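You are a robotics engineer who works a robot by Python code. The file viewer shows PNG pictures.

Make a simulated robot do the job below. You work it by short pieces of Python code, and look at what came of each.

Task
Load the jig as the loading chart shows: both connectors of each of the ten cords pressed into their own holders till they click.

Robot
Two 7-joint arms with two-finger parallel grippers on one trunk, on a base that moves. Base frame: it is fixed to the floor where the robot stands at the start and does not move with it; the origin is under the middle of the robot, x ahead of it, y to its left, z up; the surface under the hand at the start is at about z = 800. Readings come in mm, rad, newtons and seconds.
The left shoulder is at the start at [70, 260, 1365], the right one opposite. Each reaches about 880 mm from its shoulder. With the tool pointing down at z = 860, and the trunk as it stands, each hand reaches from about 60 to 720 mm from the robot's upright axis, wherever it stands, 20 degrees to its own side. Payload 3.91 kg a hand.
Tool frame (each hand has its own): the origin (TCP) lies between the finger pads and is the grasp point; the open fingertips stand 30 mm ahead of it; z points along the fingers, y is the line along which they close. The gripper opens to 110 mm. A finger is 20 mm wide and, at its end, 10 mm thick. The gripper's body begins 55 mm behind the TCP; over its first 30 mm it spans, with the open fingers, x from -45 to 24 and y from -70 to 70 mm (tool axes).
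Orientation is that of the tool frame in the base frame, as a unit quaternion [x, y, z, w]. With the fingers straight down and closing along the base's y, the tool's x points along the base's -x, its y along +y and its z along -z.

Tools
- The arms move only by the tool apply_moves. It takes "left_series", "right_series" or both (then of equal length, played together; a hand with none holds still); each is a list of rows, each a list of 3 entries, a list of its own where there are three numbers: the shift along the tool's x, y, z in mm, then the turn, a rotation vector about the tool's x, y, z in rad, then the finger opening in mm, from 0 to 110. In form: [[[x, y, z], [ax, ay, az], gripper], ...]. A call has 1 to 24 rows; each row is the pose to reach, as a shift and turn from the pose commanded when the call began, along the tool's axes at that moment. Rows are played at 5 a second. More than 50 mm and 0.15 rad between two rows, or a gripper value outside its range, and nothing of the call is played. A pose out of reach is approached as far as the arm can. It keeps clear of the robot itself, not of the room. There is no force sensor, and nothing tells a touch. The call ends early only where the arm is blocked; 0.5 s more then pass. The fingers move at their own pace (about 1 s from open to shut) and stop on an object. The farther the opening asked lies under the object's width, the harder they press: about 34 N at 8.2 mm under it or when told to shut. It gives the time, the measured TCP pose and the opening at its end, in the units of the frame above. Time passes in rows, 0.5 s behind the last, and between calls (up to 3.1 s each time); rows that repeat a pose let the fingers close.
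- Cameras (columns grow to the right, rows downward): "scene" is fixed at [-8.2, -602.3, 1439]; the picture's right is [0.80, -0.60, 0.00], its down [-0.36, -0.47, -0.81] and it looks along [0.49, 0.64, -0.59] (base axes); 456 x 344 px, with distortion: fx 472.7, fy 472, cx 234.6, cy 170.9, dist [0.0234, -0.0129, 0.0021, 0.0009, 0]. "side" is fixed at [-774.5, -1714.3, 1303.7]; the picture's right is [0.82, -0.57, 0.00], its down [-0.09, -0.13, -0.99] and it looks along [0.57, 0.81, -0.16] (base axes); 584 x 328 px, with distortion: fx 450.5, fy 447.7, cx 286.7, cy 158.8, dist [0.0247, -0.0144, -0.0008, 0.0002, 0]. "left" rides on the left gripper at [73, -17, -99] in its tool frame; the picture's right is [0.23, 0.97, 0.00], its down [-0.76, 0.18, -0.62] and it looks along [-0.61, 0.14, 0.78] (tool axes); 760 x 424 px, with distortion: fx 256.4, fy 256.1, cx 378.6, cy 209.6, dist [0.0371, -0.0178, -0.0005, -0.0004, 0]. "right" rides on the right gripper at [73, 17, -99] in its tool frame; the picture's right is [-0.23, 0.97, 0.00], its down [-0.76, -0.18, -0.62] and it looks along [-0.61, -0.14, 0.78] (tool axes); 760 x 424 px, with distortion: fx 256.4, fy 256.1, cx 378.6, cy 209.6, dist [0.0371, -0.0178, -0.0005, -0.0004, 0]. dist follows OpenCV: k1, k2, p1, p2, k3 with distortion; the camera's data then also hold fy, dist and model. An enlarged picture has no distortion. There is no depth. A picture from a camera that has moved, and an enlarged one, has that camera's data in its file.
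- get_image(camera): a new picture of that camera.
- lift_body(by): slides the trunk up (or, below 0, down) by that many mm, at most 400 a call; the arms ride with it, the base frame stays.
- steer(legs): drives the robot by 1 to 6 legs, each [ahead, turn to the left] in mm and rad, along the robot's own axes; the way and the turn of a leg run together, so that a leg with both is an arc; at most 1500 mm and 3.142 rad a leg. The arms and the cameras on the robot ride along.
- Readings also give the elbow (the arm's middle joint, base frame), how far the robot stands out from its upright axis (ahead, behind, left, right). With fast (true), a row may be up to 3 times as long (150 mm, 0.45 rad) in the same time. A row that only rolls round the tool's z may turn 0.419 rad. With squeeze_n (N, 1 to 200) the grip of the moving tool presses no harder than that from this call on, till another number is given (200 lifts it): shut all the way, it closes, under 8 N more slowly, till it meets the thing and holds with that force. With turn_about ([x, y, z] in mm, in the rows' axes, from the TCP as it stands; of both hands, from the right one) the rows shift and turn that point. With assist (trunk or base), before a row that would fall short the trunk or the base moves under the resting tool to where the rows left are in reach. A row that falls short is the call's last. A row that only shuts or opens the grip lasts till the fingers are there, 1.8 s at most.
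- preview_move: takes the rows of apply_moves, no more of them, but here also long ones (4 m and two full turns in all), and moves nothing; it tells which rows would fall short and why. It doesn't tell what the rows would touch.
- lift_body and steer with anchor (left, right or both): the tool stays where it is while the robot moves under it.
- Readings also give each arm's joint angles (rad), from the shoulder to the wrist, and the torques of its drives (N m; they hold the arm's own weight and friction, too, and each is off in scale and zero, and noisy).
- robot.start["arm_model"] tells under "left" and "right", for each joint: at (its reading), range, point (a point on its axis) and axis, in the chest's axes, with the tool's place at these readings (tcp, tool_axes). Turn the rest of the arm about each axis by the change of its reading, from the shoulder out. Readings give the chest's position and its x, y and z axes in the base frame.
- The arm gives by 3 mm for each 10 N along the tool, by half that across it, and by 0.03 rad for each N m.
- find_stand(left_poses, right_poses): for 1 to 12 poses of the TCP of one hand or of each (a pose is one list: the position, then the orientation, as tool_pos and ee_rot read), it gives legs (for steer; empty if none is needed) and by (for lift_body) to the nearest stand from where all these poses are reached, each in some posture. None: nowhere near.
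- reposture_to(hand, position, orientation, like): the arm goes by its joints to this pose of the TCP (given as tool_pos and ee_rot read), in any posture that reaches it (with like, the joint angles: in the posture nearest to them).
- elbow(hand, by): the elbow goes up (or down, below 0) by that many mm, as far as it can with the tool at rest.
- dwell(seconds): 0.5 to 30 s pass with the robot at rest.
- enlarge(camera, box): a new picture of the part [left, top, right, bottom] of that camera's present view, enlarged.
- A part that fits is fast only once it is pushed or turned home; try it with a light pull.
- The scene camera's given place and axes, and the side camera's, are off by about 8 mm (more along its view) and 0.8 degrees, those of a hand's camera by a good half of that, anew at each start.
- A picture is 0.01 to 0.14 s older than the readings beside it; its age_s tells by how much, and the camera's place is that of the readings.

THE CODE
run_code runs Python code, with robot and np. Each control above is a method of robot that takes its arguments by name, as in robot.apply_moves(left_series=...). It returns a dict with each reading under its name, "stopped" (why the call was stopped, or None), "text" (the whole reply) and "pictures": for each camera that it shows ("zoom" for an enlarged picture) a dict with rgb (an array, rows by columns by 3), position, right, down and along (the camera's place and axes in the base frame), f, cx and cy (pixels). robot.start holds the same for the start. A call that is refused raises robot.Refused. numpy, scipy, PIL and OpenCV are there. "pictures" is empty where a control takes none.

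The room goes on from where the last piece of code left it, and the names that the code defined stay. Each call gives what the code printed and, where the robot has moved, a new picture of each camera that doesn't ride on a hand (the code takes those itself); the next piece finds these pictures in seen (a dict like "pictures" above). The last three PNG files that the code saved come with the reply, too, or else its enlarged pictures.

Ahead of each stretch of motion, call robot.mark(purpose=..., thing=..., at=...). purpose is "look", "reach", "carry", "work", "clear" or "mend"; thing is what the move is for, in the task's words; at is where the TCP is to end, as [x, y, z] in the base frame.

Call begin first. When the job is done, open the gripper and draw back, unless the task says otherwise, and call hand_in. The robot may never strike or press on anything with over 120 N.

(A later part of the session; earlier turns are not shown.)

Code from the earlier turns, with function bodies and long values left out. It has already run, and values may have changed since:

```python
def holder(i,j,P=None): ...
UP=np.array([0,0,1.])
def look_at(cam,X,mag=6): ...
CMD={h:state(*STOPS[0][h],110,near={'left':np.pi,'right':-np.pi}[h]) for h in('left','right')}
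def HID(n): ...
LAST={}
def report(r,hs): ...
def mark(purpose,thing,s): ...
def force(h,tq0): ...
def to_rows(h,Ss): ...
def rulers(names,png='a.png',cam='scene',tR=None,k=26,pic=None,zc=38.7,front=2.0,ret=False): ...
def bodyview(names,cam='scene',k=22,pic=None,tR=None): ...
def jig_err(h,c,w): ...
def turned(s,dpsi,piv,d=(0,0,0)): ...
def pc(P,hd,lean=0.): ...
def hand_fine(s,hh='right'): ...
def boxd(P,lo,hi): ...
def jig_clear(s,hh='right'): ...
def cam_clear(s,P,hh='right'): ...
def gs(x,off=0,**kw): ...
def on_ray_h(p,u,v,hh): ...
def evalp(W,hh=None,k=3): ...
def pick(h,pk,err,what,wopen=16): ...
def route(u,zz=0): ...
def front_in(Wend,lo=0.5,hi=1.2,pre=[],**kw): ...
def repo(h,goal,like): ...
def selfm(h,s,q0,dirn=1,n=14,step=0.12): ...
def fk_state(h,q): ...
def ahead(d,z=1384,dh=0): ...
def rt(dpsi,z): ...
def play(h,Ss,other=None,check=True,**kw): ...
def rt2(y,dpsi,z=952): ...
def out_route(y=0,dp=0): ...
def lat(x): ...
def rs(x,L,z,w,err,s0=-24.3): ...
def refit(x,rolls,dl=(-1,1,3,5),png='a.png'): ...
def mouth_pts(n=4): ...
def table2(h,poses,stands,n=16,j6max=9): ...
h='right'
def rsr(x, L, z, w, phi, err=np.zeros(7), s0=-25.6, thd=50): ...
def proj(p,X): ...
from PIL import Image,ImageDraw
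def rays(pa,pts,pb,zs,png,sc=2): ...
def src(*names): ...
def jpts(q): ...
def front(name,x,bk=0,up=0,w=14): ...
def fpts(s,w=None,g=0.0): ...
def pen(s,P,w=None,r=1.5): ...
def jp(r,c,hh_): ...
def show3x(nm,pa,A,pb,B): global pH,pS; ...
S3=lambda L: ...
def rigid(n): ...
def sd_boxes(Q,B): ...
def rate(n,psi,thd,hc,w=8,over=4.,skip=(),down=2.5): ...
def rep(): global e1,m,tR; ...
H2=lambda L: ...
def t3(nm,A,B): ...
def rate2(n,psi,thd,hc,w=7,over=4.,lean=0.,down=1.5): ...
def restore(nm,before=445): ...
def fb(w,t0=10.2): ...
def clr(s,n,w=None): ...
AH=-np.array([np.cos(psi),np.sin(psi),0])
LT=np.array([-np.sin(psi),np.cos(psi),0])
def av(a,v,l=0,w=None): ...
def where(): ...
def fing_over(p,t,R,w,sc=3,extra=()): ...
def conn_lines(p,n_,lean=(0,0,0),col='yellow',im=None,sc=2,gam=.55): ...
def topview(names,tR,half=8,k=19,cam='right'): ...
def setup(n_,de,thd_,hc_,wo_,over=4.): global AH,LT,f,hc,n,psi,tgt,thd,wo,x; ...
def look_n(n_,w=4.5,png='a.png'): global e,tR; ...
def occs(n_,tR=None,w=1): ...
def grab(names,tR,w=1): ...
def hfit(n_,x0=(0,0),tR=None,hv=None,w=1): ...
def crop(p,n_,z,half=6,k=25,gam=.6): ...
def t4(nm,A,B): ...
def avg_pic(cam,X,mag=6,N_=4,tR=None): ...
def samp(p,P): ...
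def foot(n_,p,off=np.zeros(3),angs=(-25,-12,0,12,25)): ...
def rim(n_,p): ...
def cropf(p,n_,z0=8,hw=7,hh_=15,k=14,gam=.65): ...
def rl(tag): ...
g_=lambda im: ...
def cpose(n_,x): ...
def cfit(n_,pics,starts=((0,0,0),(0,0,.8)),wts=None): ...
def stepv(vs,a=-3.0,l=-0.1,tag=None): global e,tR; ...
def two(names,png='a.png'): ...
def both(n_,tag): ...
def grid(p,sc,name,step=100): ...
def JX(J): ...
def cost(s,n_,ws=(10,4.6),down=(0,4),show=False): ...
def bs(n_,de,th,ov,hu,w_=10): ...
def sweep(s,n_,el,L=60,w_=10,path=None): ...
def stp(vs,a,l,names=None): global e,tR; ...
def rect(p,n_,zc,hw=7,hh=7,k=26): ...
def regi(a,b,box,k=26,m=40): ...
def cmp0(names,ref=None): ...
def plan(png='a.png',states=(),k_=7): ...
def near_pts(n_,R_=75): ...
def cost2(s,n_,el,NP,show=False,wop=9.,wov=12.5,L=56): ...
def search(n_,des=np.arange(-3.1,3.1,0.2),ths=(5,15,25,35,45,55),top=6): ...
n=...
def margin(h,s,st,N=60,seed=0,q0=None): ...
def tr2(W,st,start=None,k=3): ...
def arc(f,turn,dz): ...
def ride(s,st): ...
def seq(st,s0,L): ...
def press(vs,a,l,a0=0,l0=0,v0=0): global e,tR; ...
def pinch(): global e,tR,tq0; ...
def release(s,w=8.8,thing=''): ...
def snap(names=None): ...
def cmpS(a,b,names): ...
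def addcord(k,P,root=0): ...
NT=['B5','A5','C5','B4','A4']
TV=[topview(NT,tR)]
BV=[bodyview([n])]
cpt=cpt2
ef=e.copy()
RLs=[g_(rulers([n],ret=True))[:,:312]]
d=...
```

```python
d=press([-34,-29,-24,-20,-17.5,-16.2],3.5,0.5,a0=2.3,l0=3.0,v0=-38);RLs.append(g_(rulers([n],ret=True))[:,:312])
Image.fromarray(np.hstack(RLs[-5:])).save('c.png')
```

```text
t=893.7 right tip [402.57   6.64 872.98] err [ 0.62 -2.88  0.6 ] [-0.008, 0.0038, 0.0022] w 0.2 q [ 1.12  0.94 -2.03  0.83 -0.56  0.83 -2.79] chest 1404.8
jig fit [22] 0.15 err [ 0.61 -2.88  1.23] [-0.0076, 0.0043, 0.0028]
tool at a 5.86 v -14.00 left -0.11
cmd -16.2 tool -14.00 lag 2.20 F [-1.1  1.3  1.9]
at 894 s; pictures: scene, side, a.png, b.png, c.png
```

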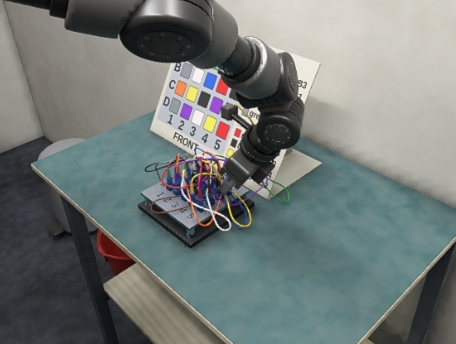

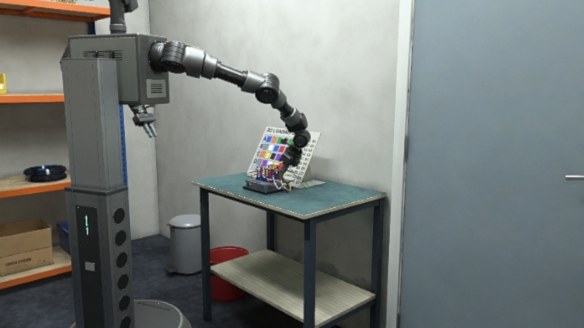

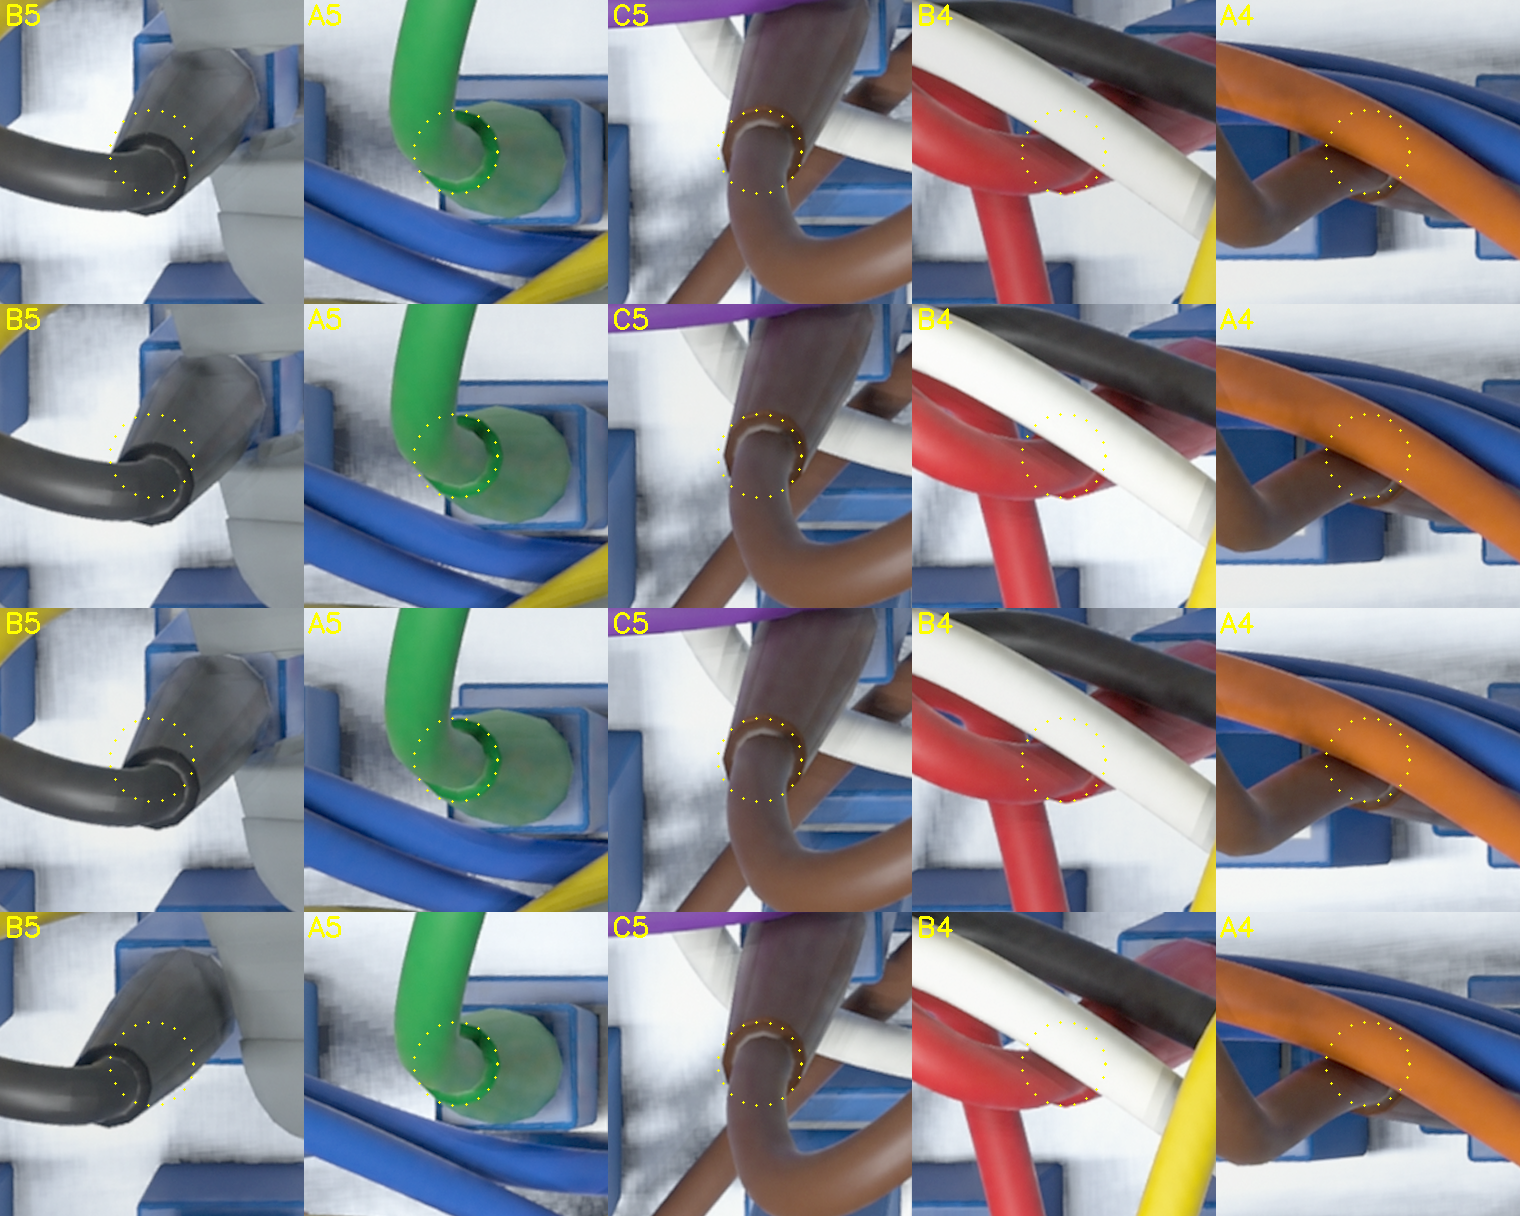

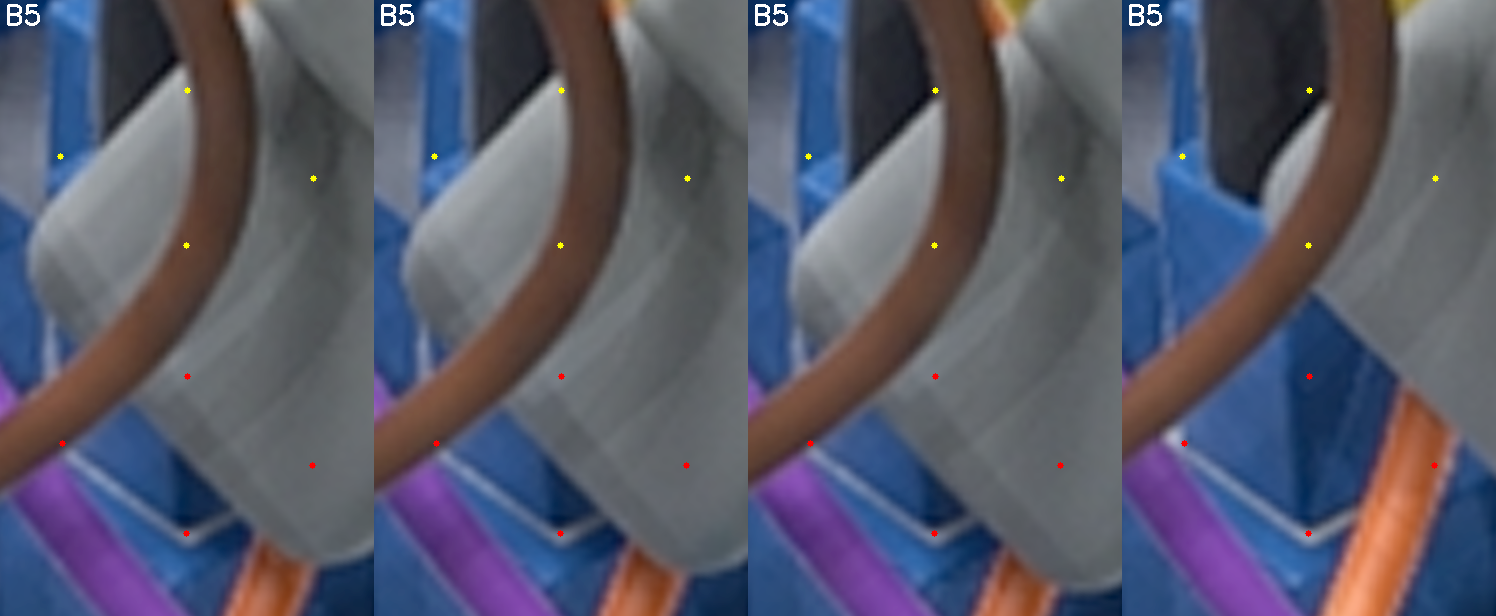

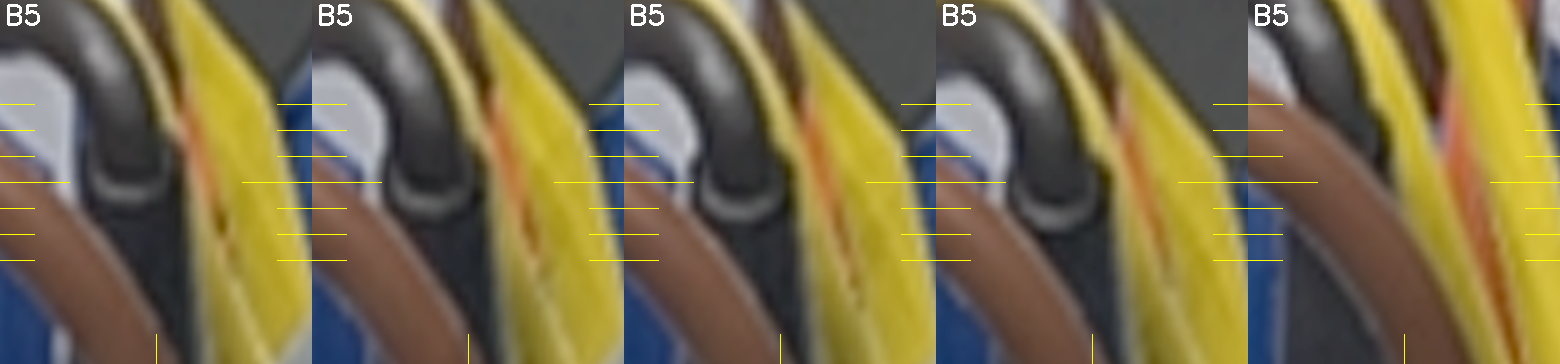

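```python
Ss=[av(5.5,-13,0.3,4)-ef,av(6,-10,0,9.9)-ef,av(5.5,-8,0,9.9)-ef,av(4,-7,0,9.9)-ef];mark('mend','black connector in B5',av(0,-6));play(h,Ss,check=False)
e,tR=jig_err(h,cpt,9.9);where();TV.append(topview(NT,tR));BV.append(bodyview([n]));RLs.append(g_(rulers([n],ret=True))[:,:312])
Image.fromarray(np.vstack(TV[-2:])).save('a.png');Image.fromarray(np.hstack(BV[-3:])).save('b.png');Image.fromarray(np.hstack(RLs[-5:])).save('c.png')
```

```text
t=895.0 right tip [400.37  11.52 882.11] err [-2.24  2.25  0.53] [0.0026, 0.0049, 0.0033] w 10.0 q [ 1.15  0.96 -2.04  0.87 -0.58  0.82 -2.79] chest 1405.7
jig fit [23] 0.16 err [-1.34 -0.29  0.6 ] [0.0021, 0.0042, 0.0036]
tool at a 3.21 v -5.44 left 0.14
at 895 s; pictures: scene, side, a.png, b.png, c.png
```

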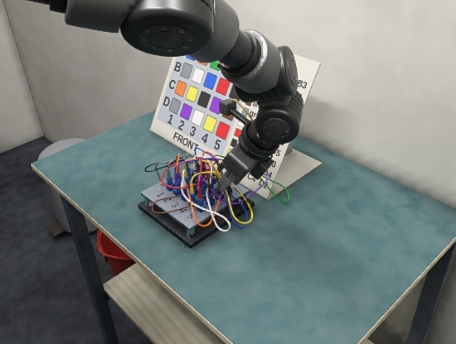

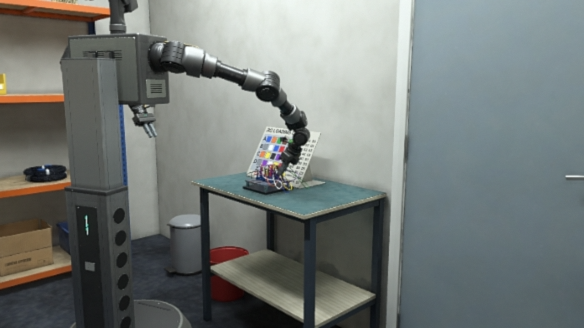

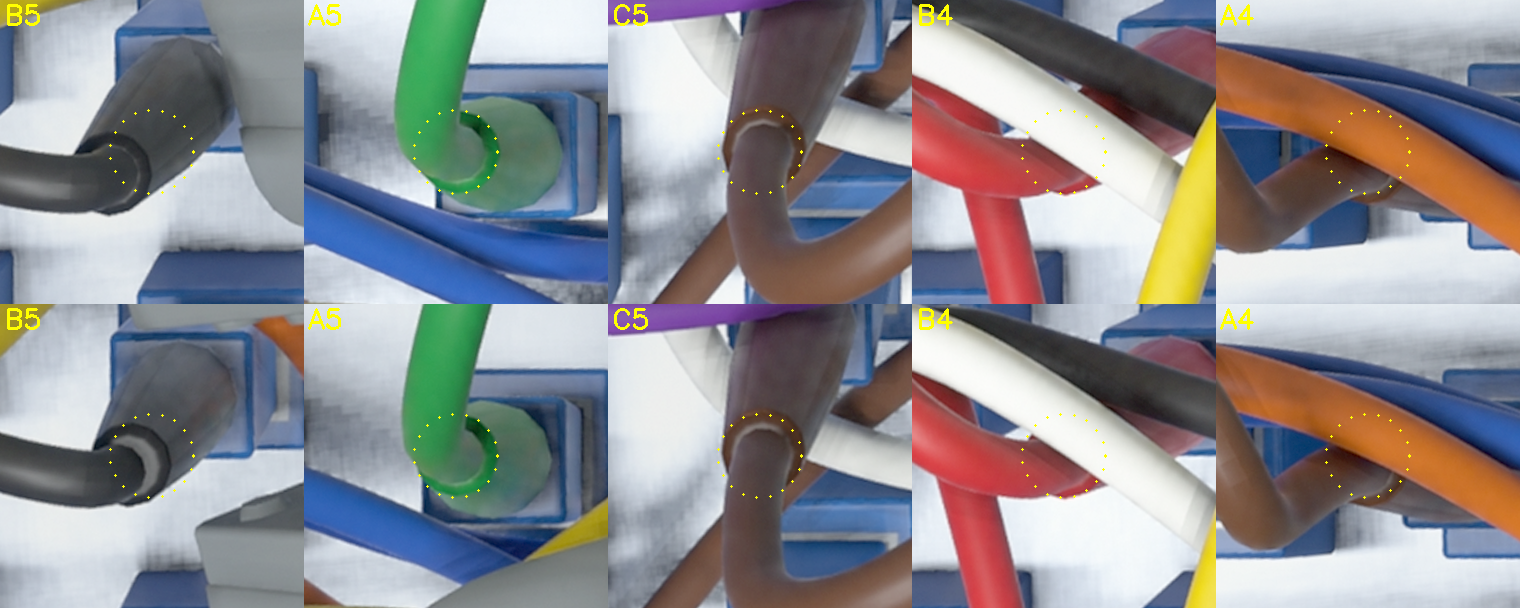

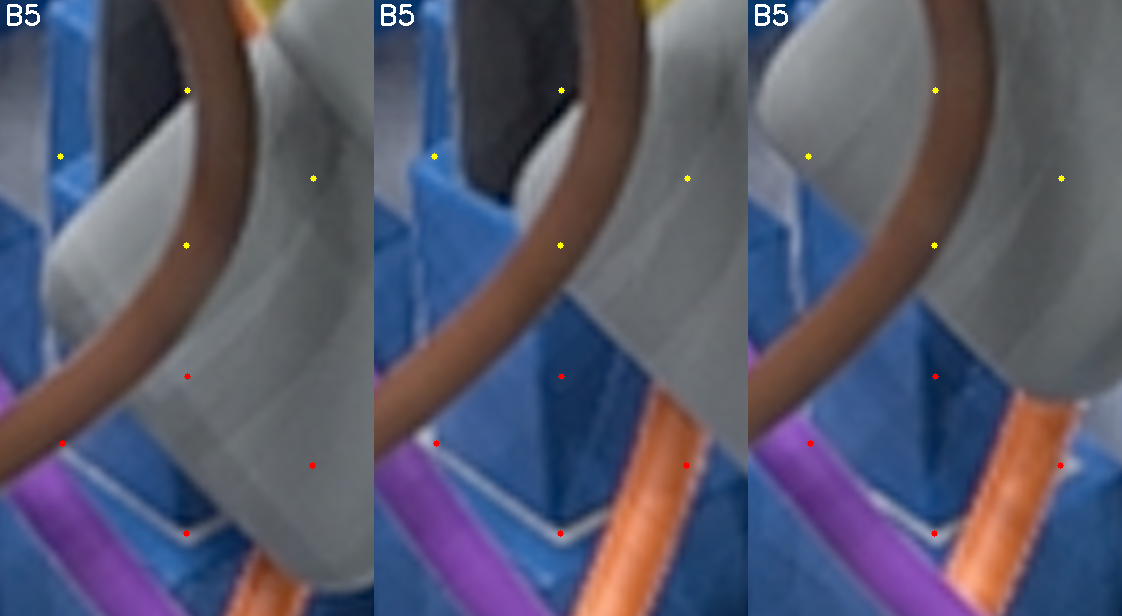

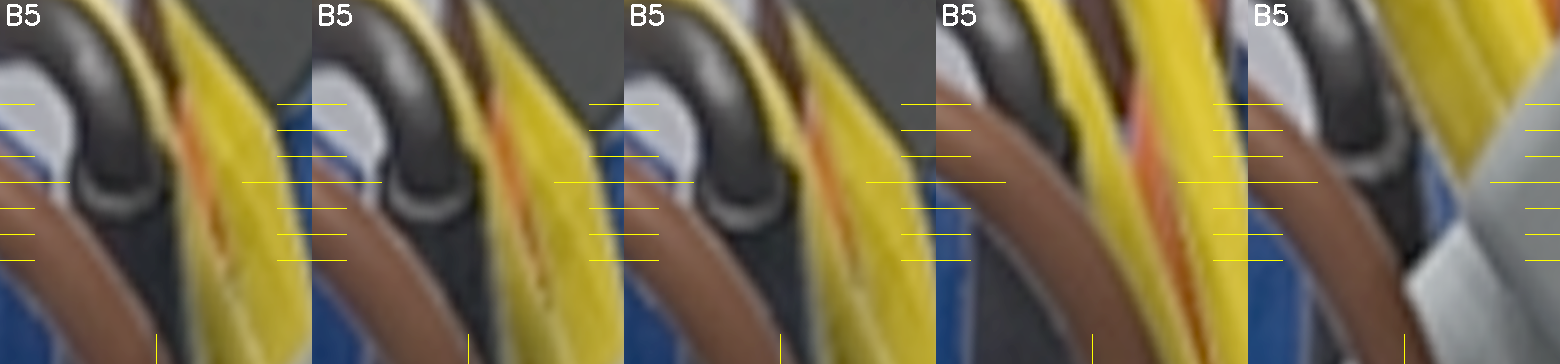

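```python
ef=e.copy();ef[3:]=0
play(h,[av(1,-5.2,.2,9.9)-ef,av(-1.0,-5,.3,9.9)-ef,av(-1.0,-5,.3,0)-ef],check=False,squeeze_n=200);e,tR=jig_err(h,cpt,5);d=where();tq0=np.array(LAST[h+'_joint torques'])
TV.append(topview(NT,tR));BV.append(bodyview([n]));RLs.append(g_(rulers([n],ret=True))[:,:312])
vz=-5;d=press([vz+1,vz+2],0.2,-0.5,a0=-1,l0=.3,v0=vz);RLs.append(g_(rulers([n],ret=True))[:,:312])
Image.fromarray(np.hstack(RLs[-5:])).save('c.png')
```

```text
t=896.5 right tip [400.34  14.59 881.79] err [-0.45  1.53 -0.22] [0.0026, 0.0024, 0.0031] w 4.2 q [ 1.15  0.96 -2.03  0.88 -0.58  0.8  -2.79] chest 1405.7
jig fit [20] 0.19 err [-0.24 -1.02  0.09] [0.0018, 0.0021, 0.0036]
tool at a 0.11 v -5.51 left -0.42
t=897.0 right tip [400.32  14.54 881.78] err [-1.69  2.27 -2.23] [0.0026, 0.0031, 0.0022] w 4.2 q [ 1.15  0.96 -2.03  0.88 -0.58  0.8  -2.79] chest 1405.7
jig fit [19] 0.18 err [-1.46 -0.25 -1.95] [0.0019, 0.0028, 0.0027]
tool at a 0.11 v -5.55 left -0.40
cmd -3.0 tool -5.55 lag -2.55 F [ 0.1 -2.3  3.3]
at 897 s; pictures: scene, side, a.png, b.png, c.png
```

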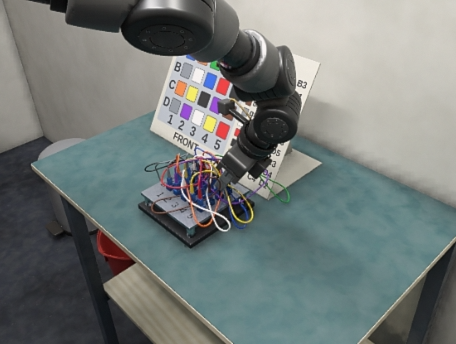

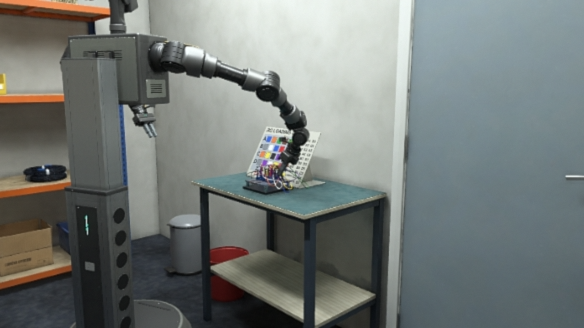

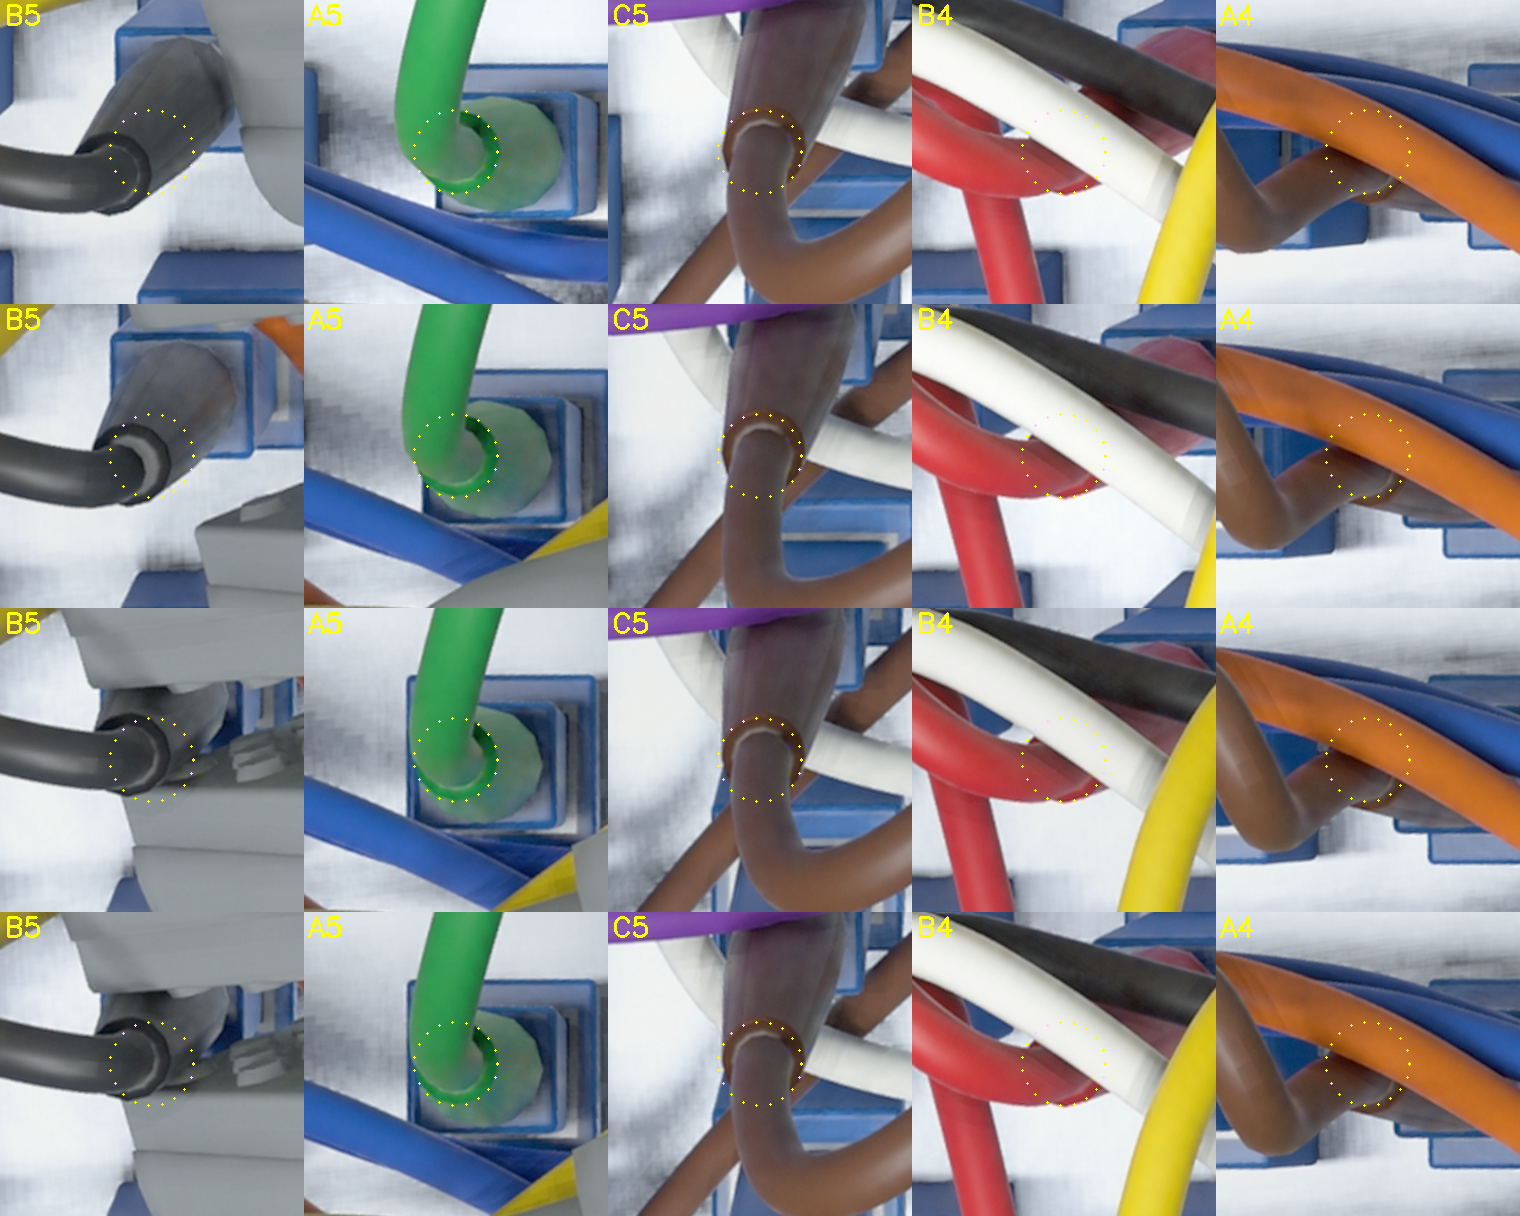

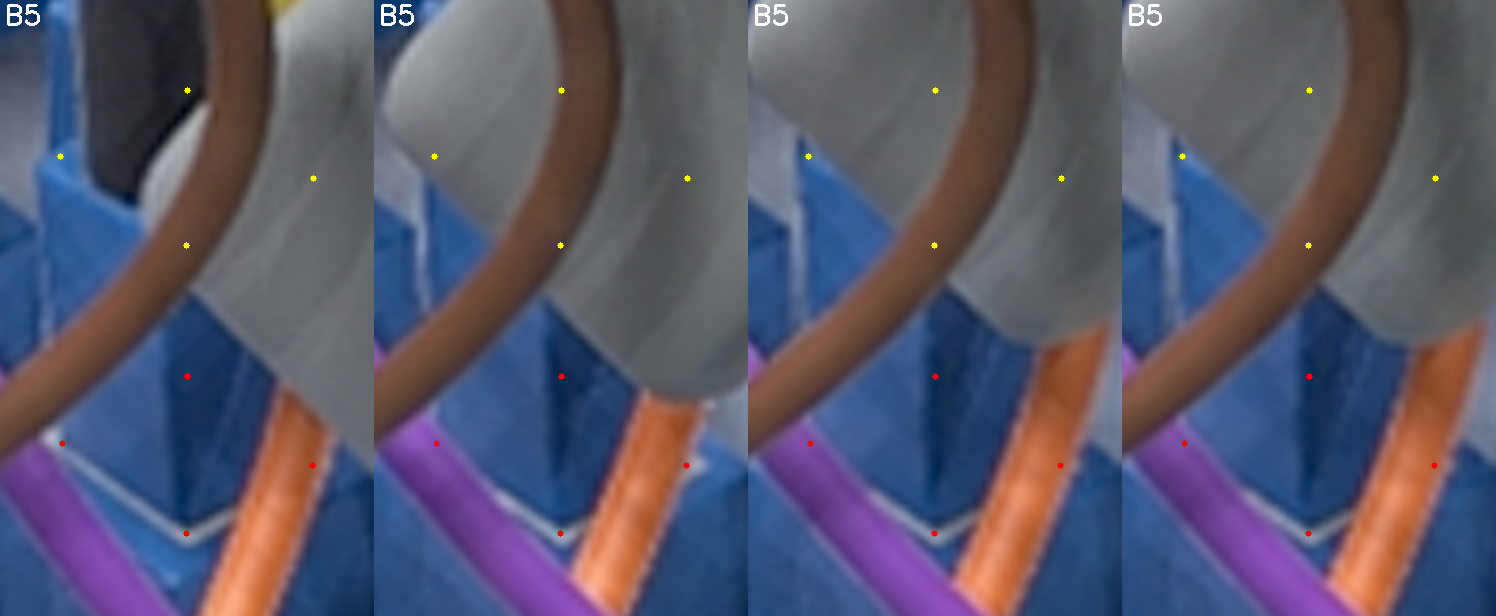

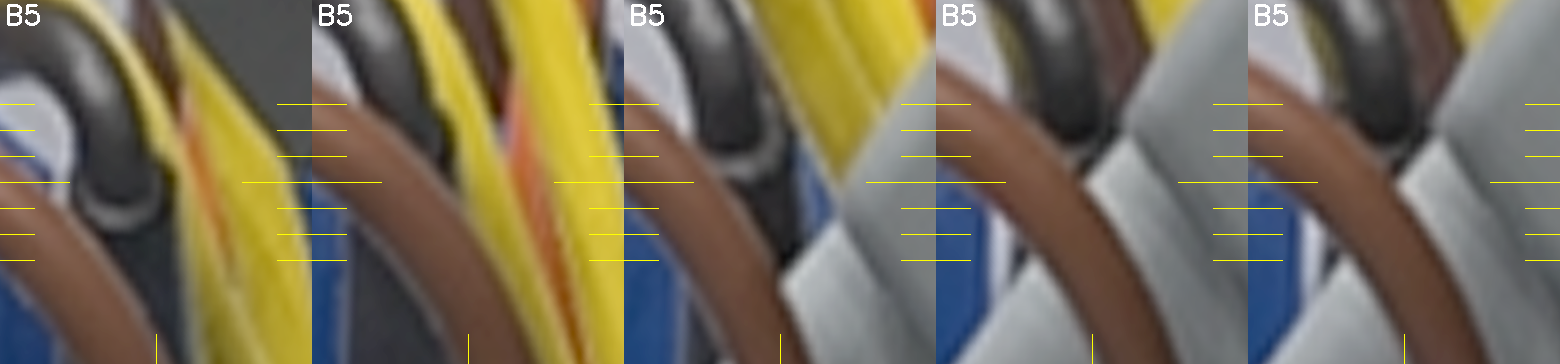

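```python
PRF=[]
def prof(v,a,l):
    global e,tR
    r=robot.apply_moves(**{h+'_series':to_rows(h,[av(a,v,l,0)-ef])});CMD[h]=av(a,v,l,0)-ef
    import io,contextlib
    with contextlib.redirect_stdout(io.StringIO()):
        report(r,[h]);F=force(h,tq0);e,tR=jig_err(h,cpt,5);d=where()
    PRF.append((v,d[2],F[2]));print('cmd %.1f tool %.2f lag %.2f F'%(v,d[2],d[2]-v),np.round(F,1),'a %.2f l %.2f w %.1f'%(d@AH,d@LT,LAST[h+'_gripper_width']))
    TV.append(topview(NT,tR));BV.append(bodyview([n]));return d
mark('work','black connector in B5',av(0,-3))
for v in(-2,-1,0,1,2):
    d=prof(v,0.6,-0.4)
    if d[2]>-4.2: break
Image.fromarray(np.vstack(TV[-4:])).save('a.png');Image.fromarray(np.hstack(BV[-4:])).save('b.png')
```

```text
cmd -2.0 tool -5.34 lag -3.34 F [ 1.5 -1.4  5.2] a 0.13 l -0.70 w 4.2
cmd -1.0 tool -5.37 lag -4.37 F [ 2.3 -3.   9.2] a 0.22 l -0.89 w 4.2
cmd 0.0 tool -5.22 lag -5.22 F [ 2.2 -2.  11.8] a 0.59 l -0.98 w 4.2
cmd 1.0 tool -2.61 lag -3.61 F [ 1.7 -2.3  9.3] a 0.65 l -1.82 w 4.2
at 899 s; pictures: scene, side, a.png, b.png
```

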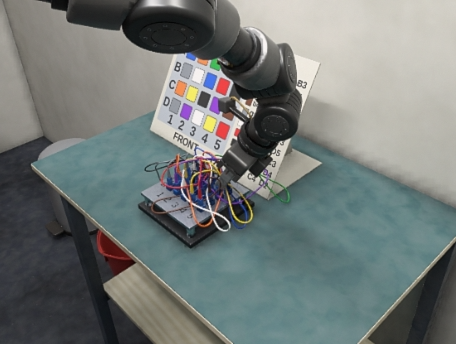

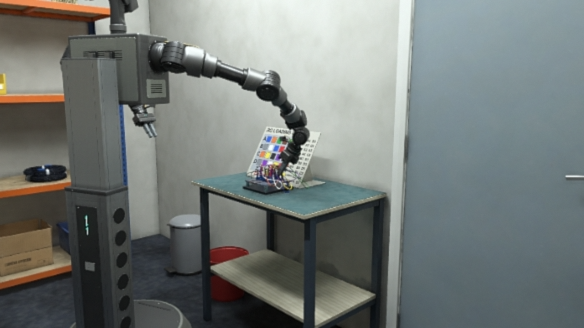

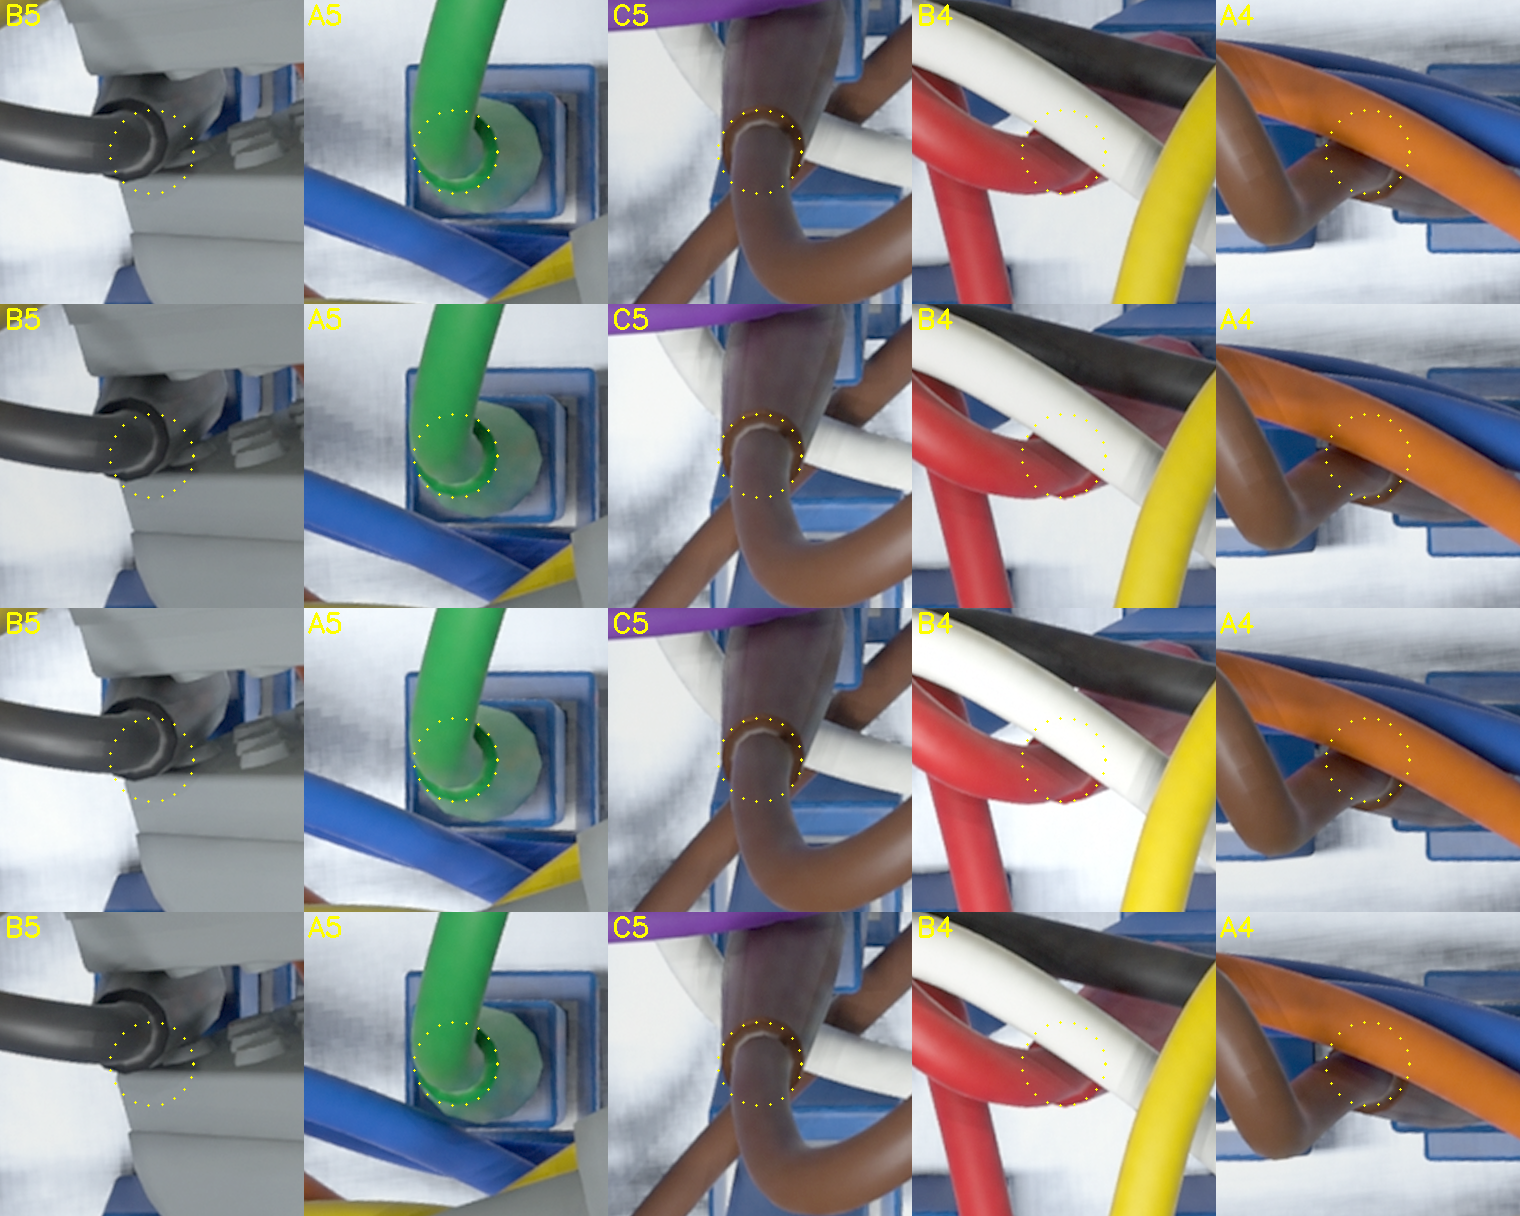

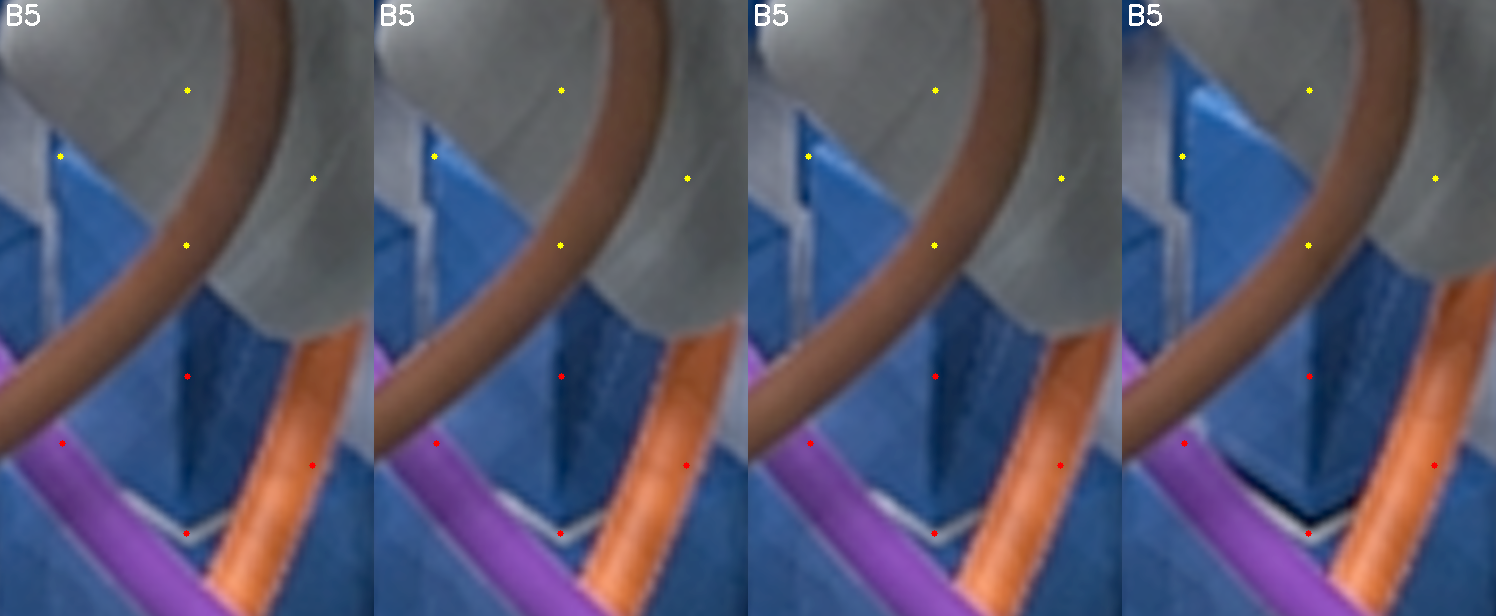

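```python
mark('mend','black connector in B5',av(0,5))
for v,a,l in((2.5,.7,.8),(4,.7,1.0),(5.2,.6,.8),(6.3,.5,.5)):
    d=prof(v,a,l)
    if d[2]>4.5: break
Image.fromarray(np.vstack(TV[-4:])).save('a.png');Image.fromarray(np.hstack(BV[-4:])).save('b.png')
```

```text
cmd 2.5 tool -1.44 lag -3.94 F [ 0.3 -1.8  8.5] a 0.48 l -0.96 w 4.2
cmd 4.0 tool -0.81 lag -4.81 F [ 0.4 -3.9 10.8] a 0.47 l -0.89 w 4.4
cmd 5.2 tool 4.12 lag -1.08 F [-0.7 -3.4 -2.5] a 0.91 l -0.75 w 4.4
cmd 6.3 tool 3.91 lag -2.39 F [-1.4 -4.3  0.1] a 0.93 l -0.73 w 4.4
at 902 s; pictures: scene, side, a.png, b.png
```

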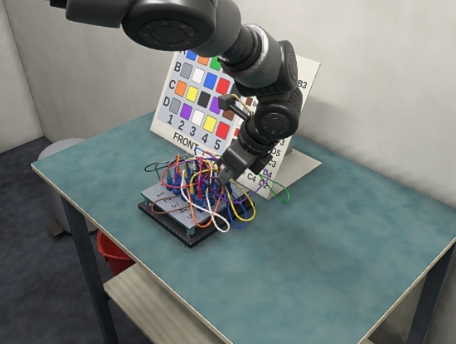

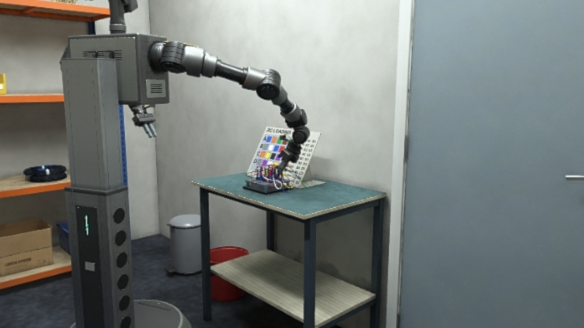

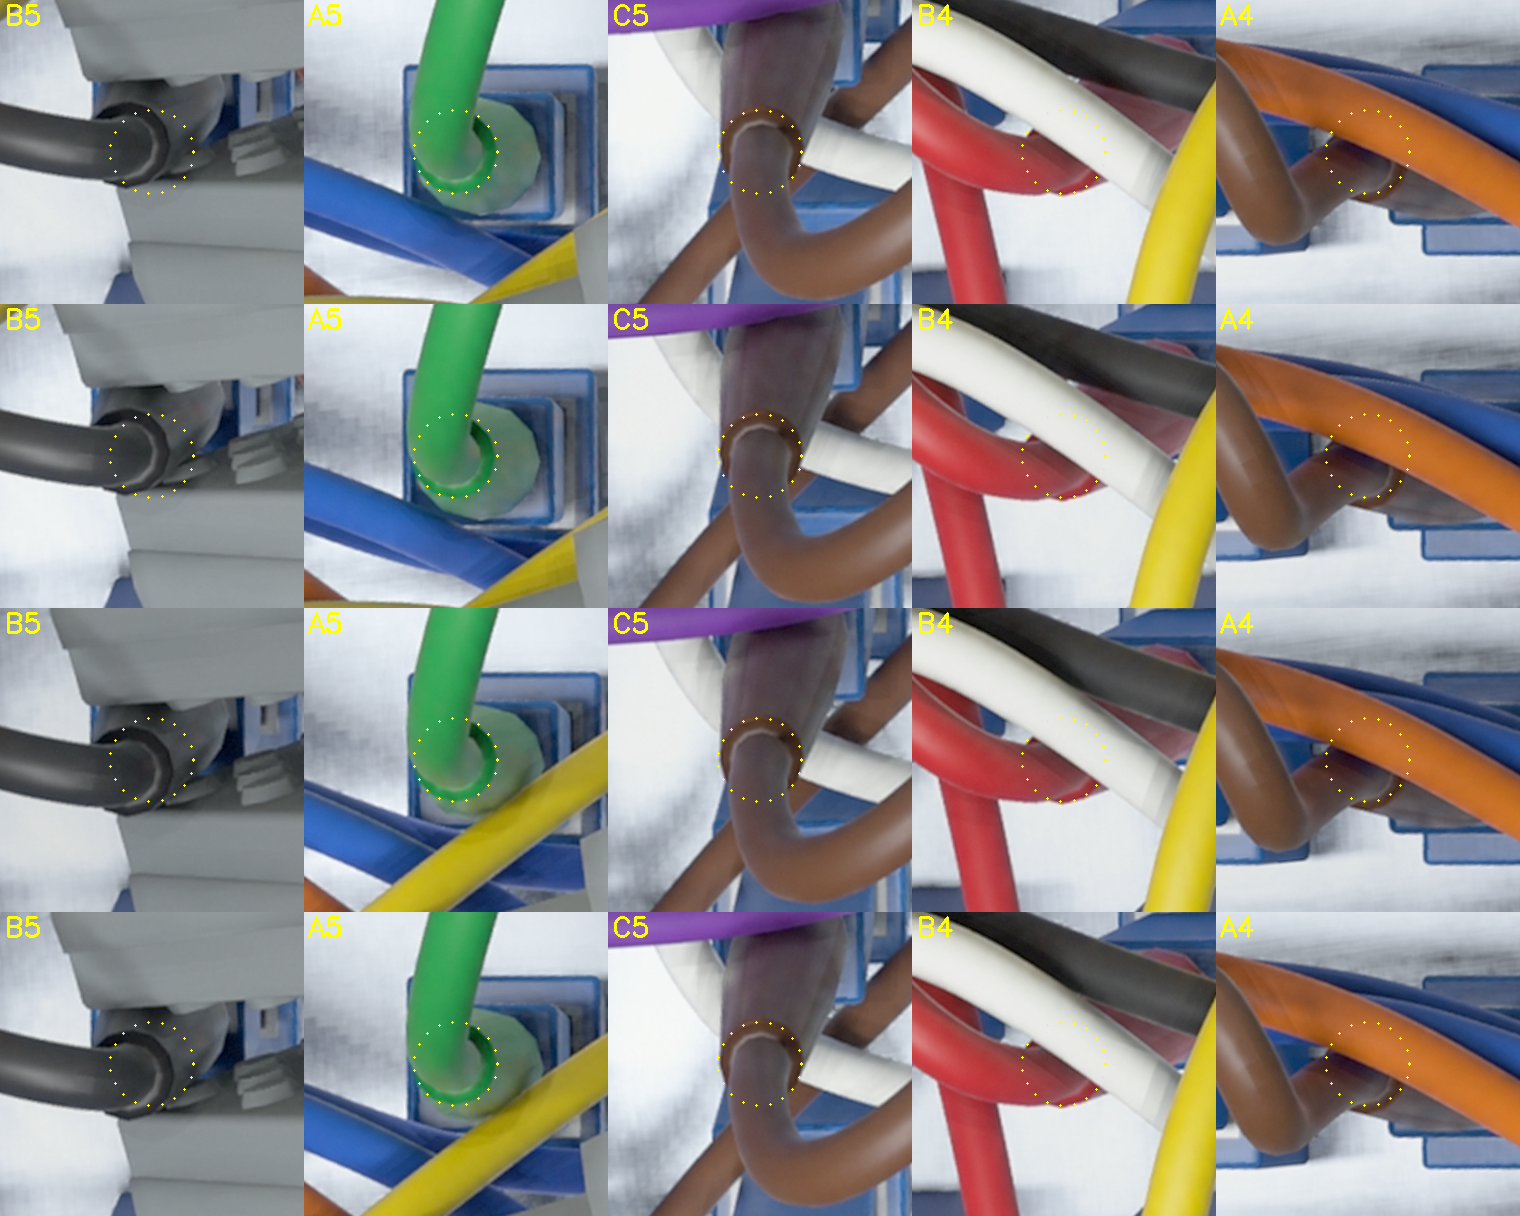

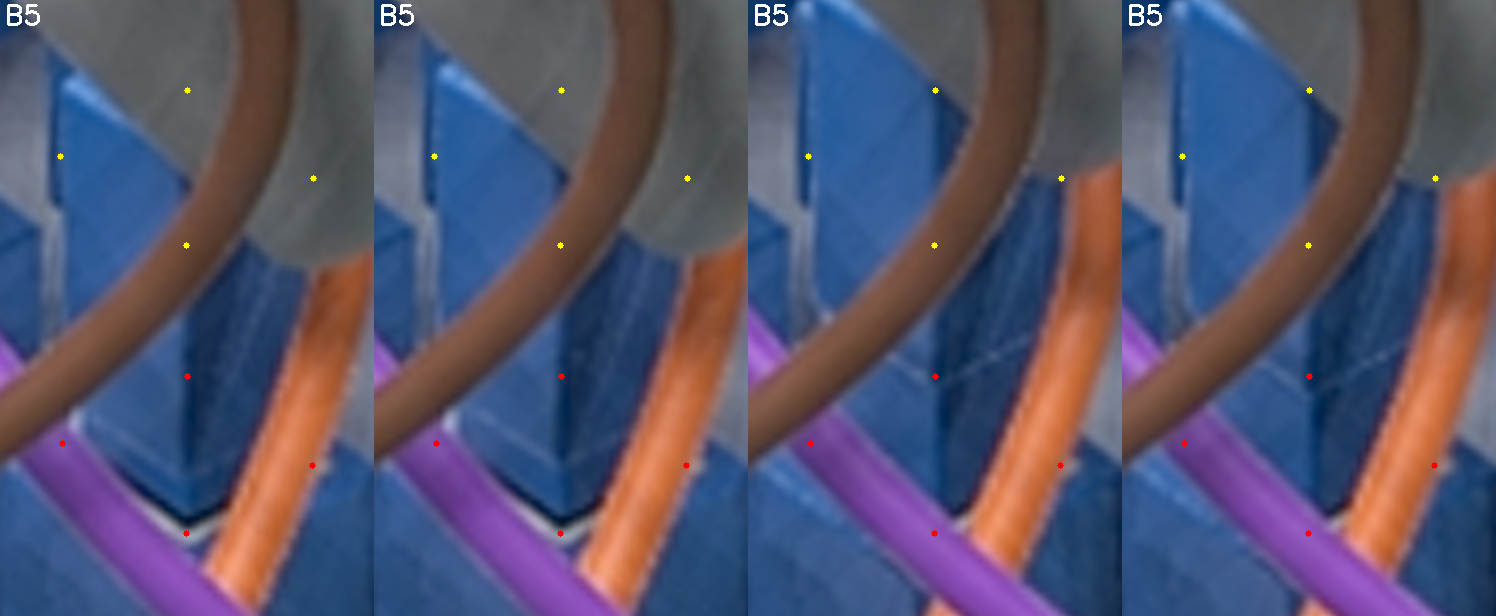

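```python
d=prof(8.6,.5,.5)
p=look_at('scene',holder(*HID(n))+5*UP,8);Image.fromarray(np.hstack(BV[-2:])).save('b.png');Image.fromarray(np.vstack(TV[-2:])).save('a.png')
Image.fromarray(g_(bodyview([n],cam='right',tR=tR))).save('c.png')
```

```text
cmd 8.6 tool 7.18 lag -1.42 F [ 0.6 -2.2  1.2] a 0.75 l -1.20 w 4.4
at 903 s; pictures: scene, side, b.png, a.png, c.png
```

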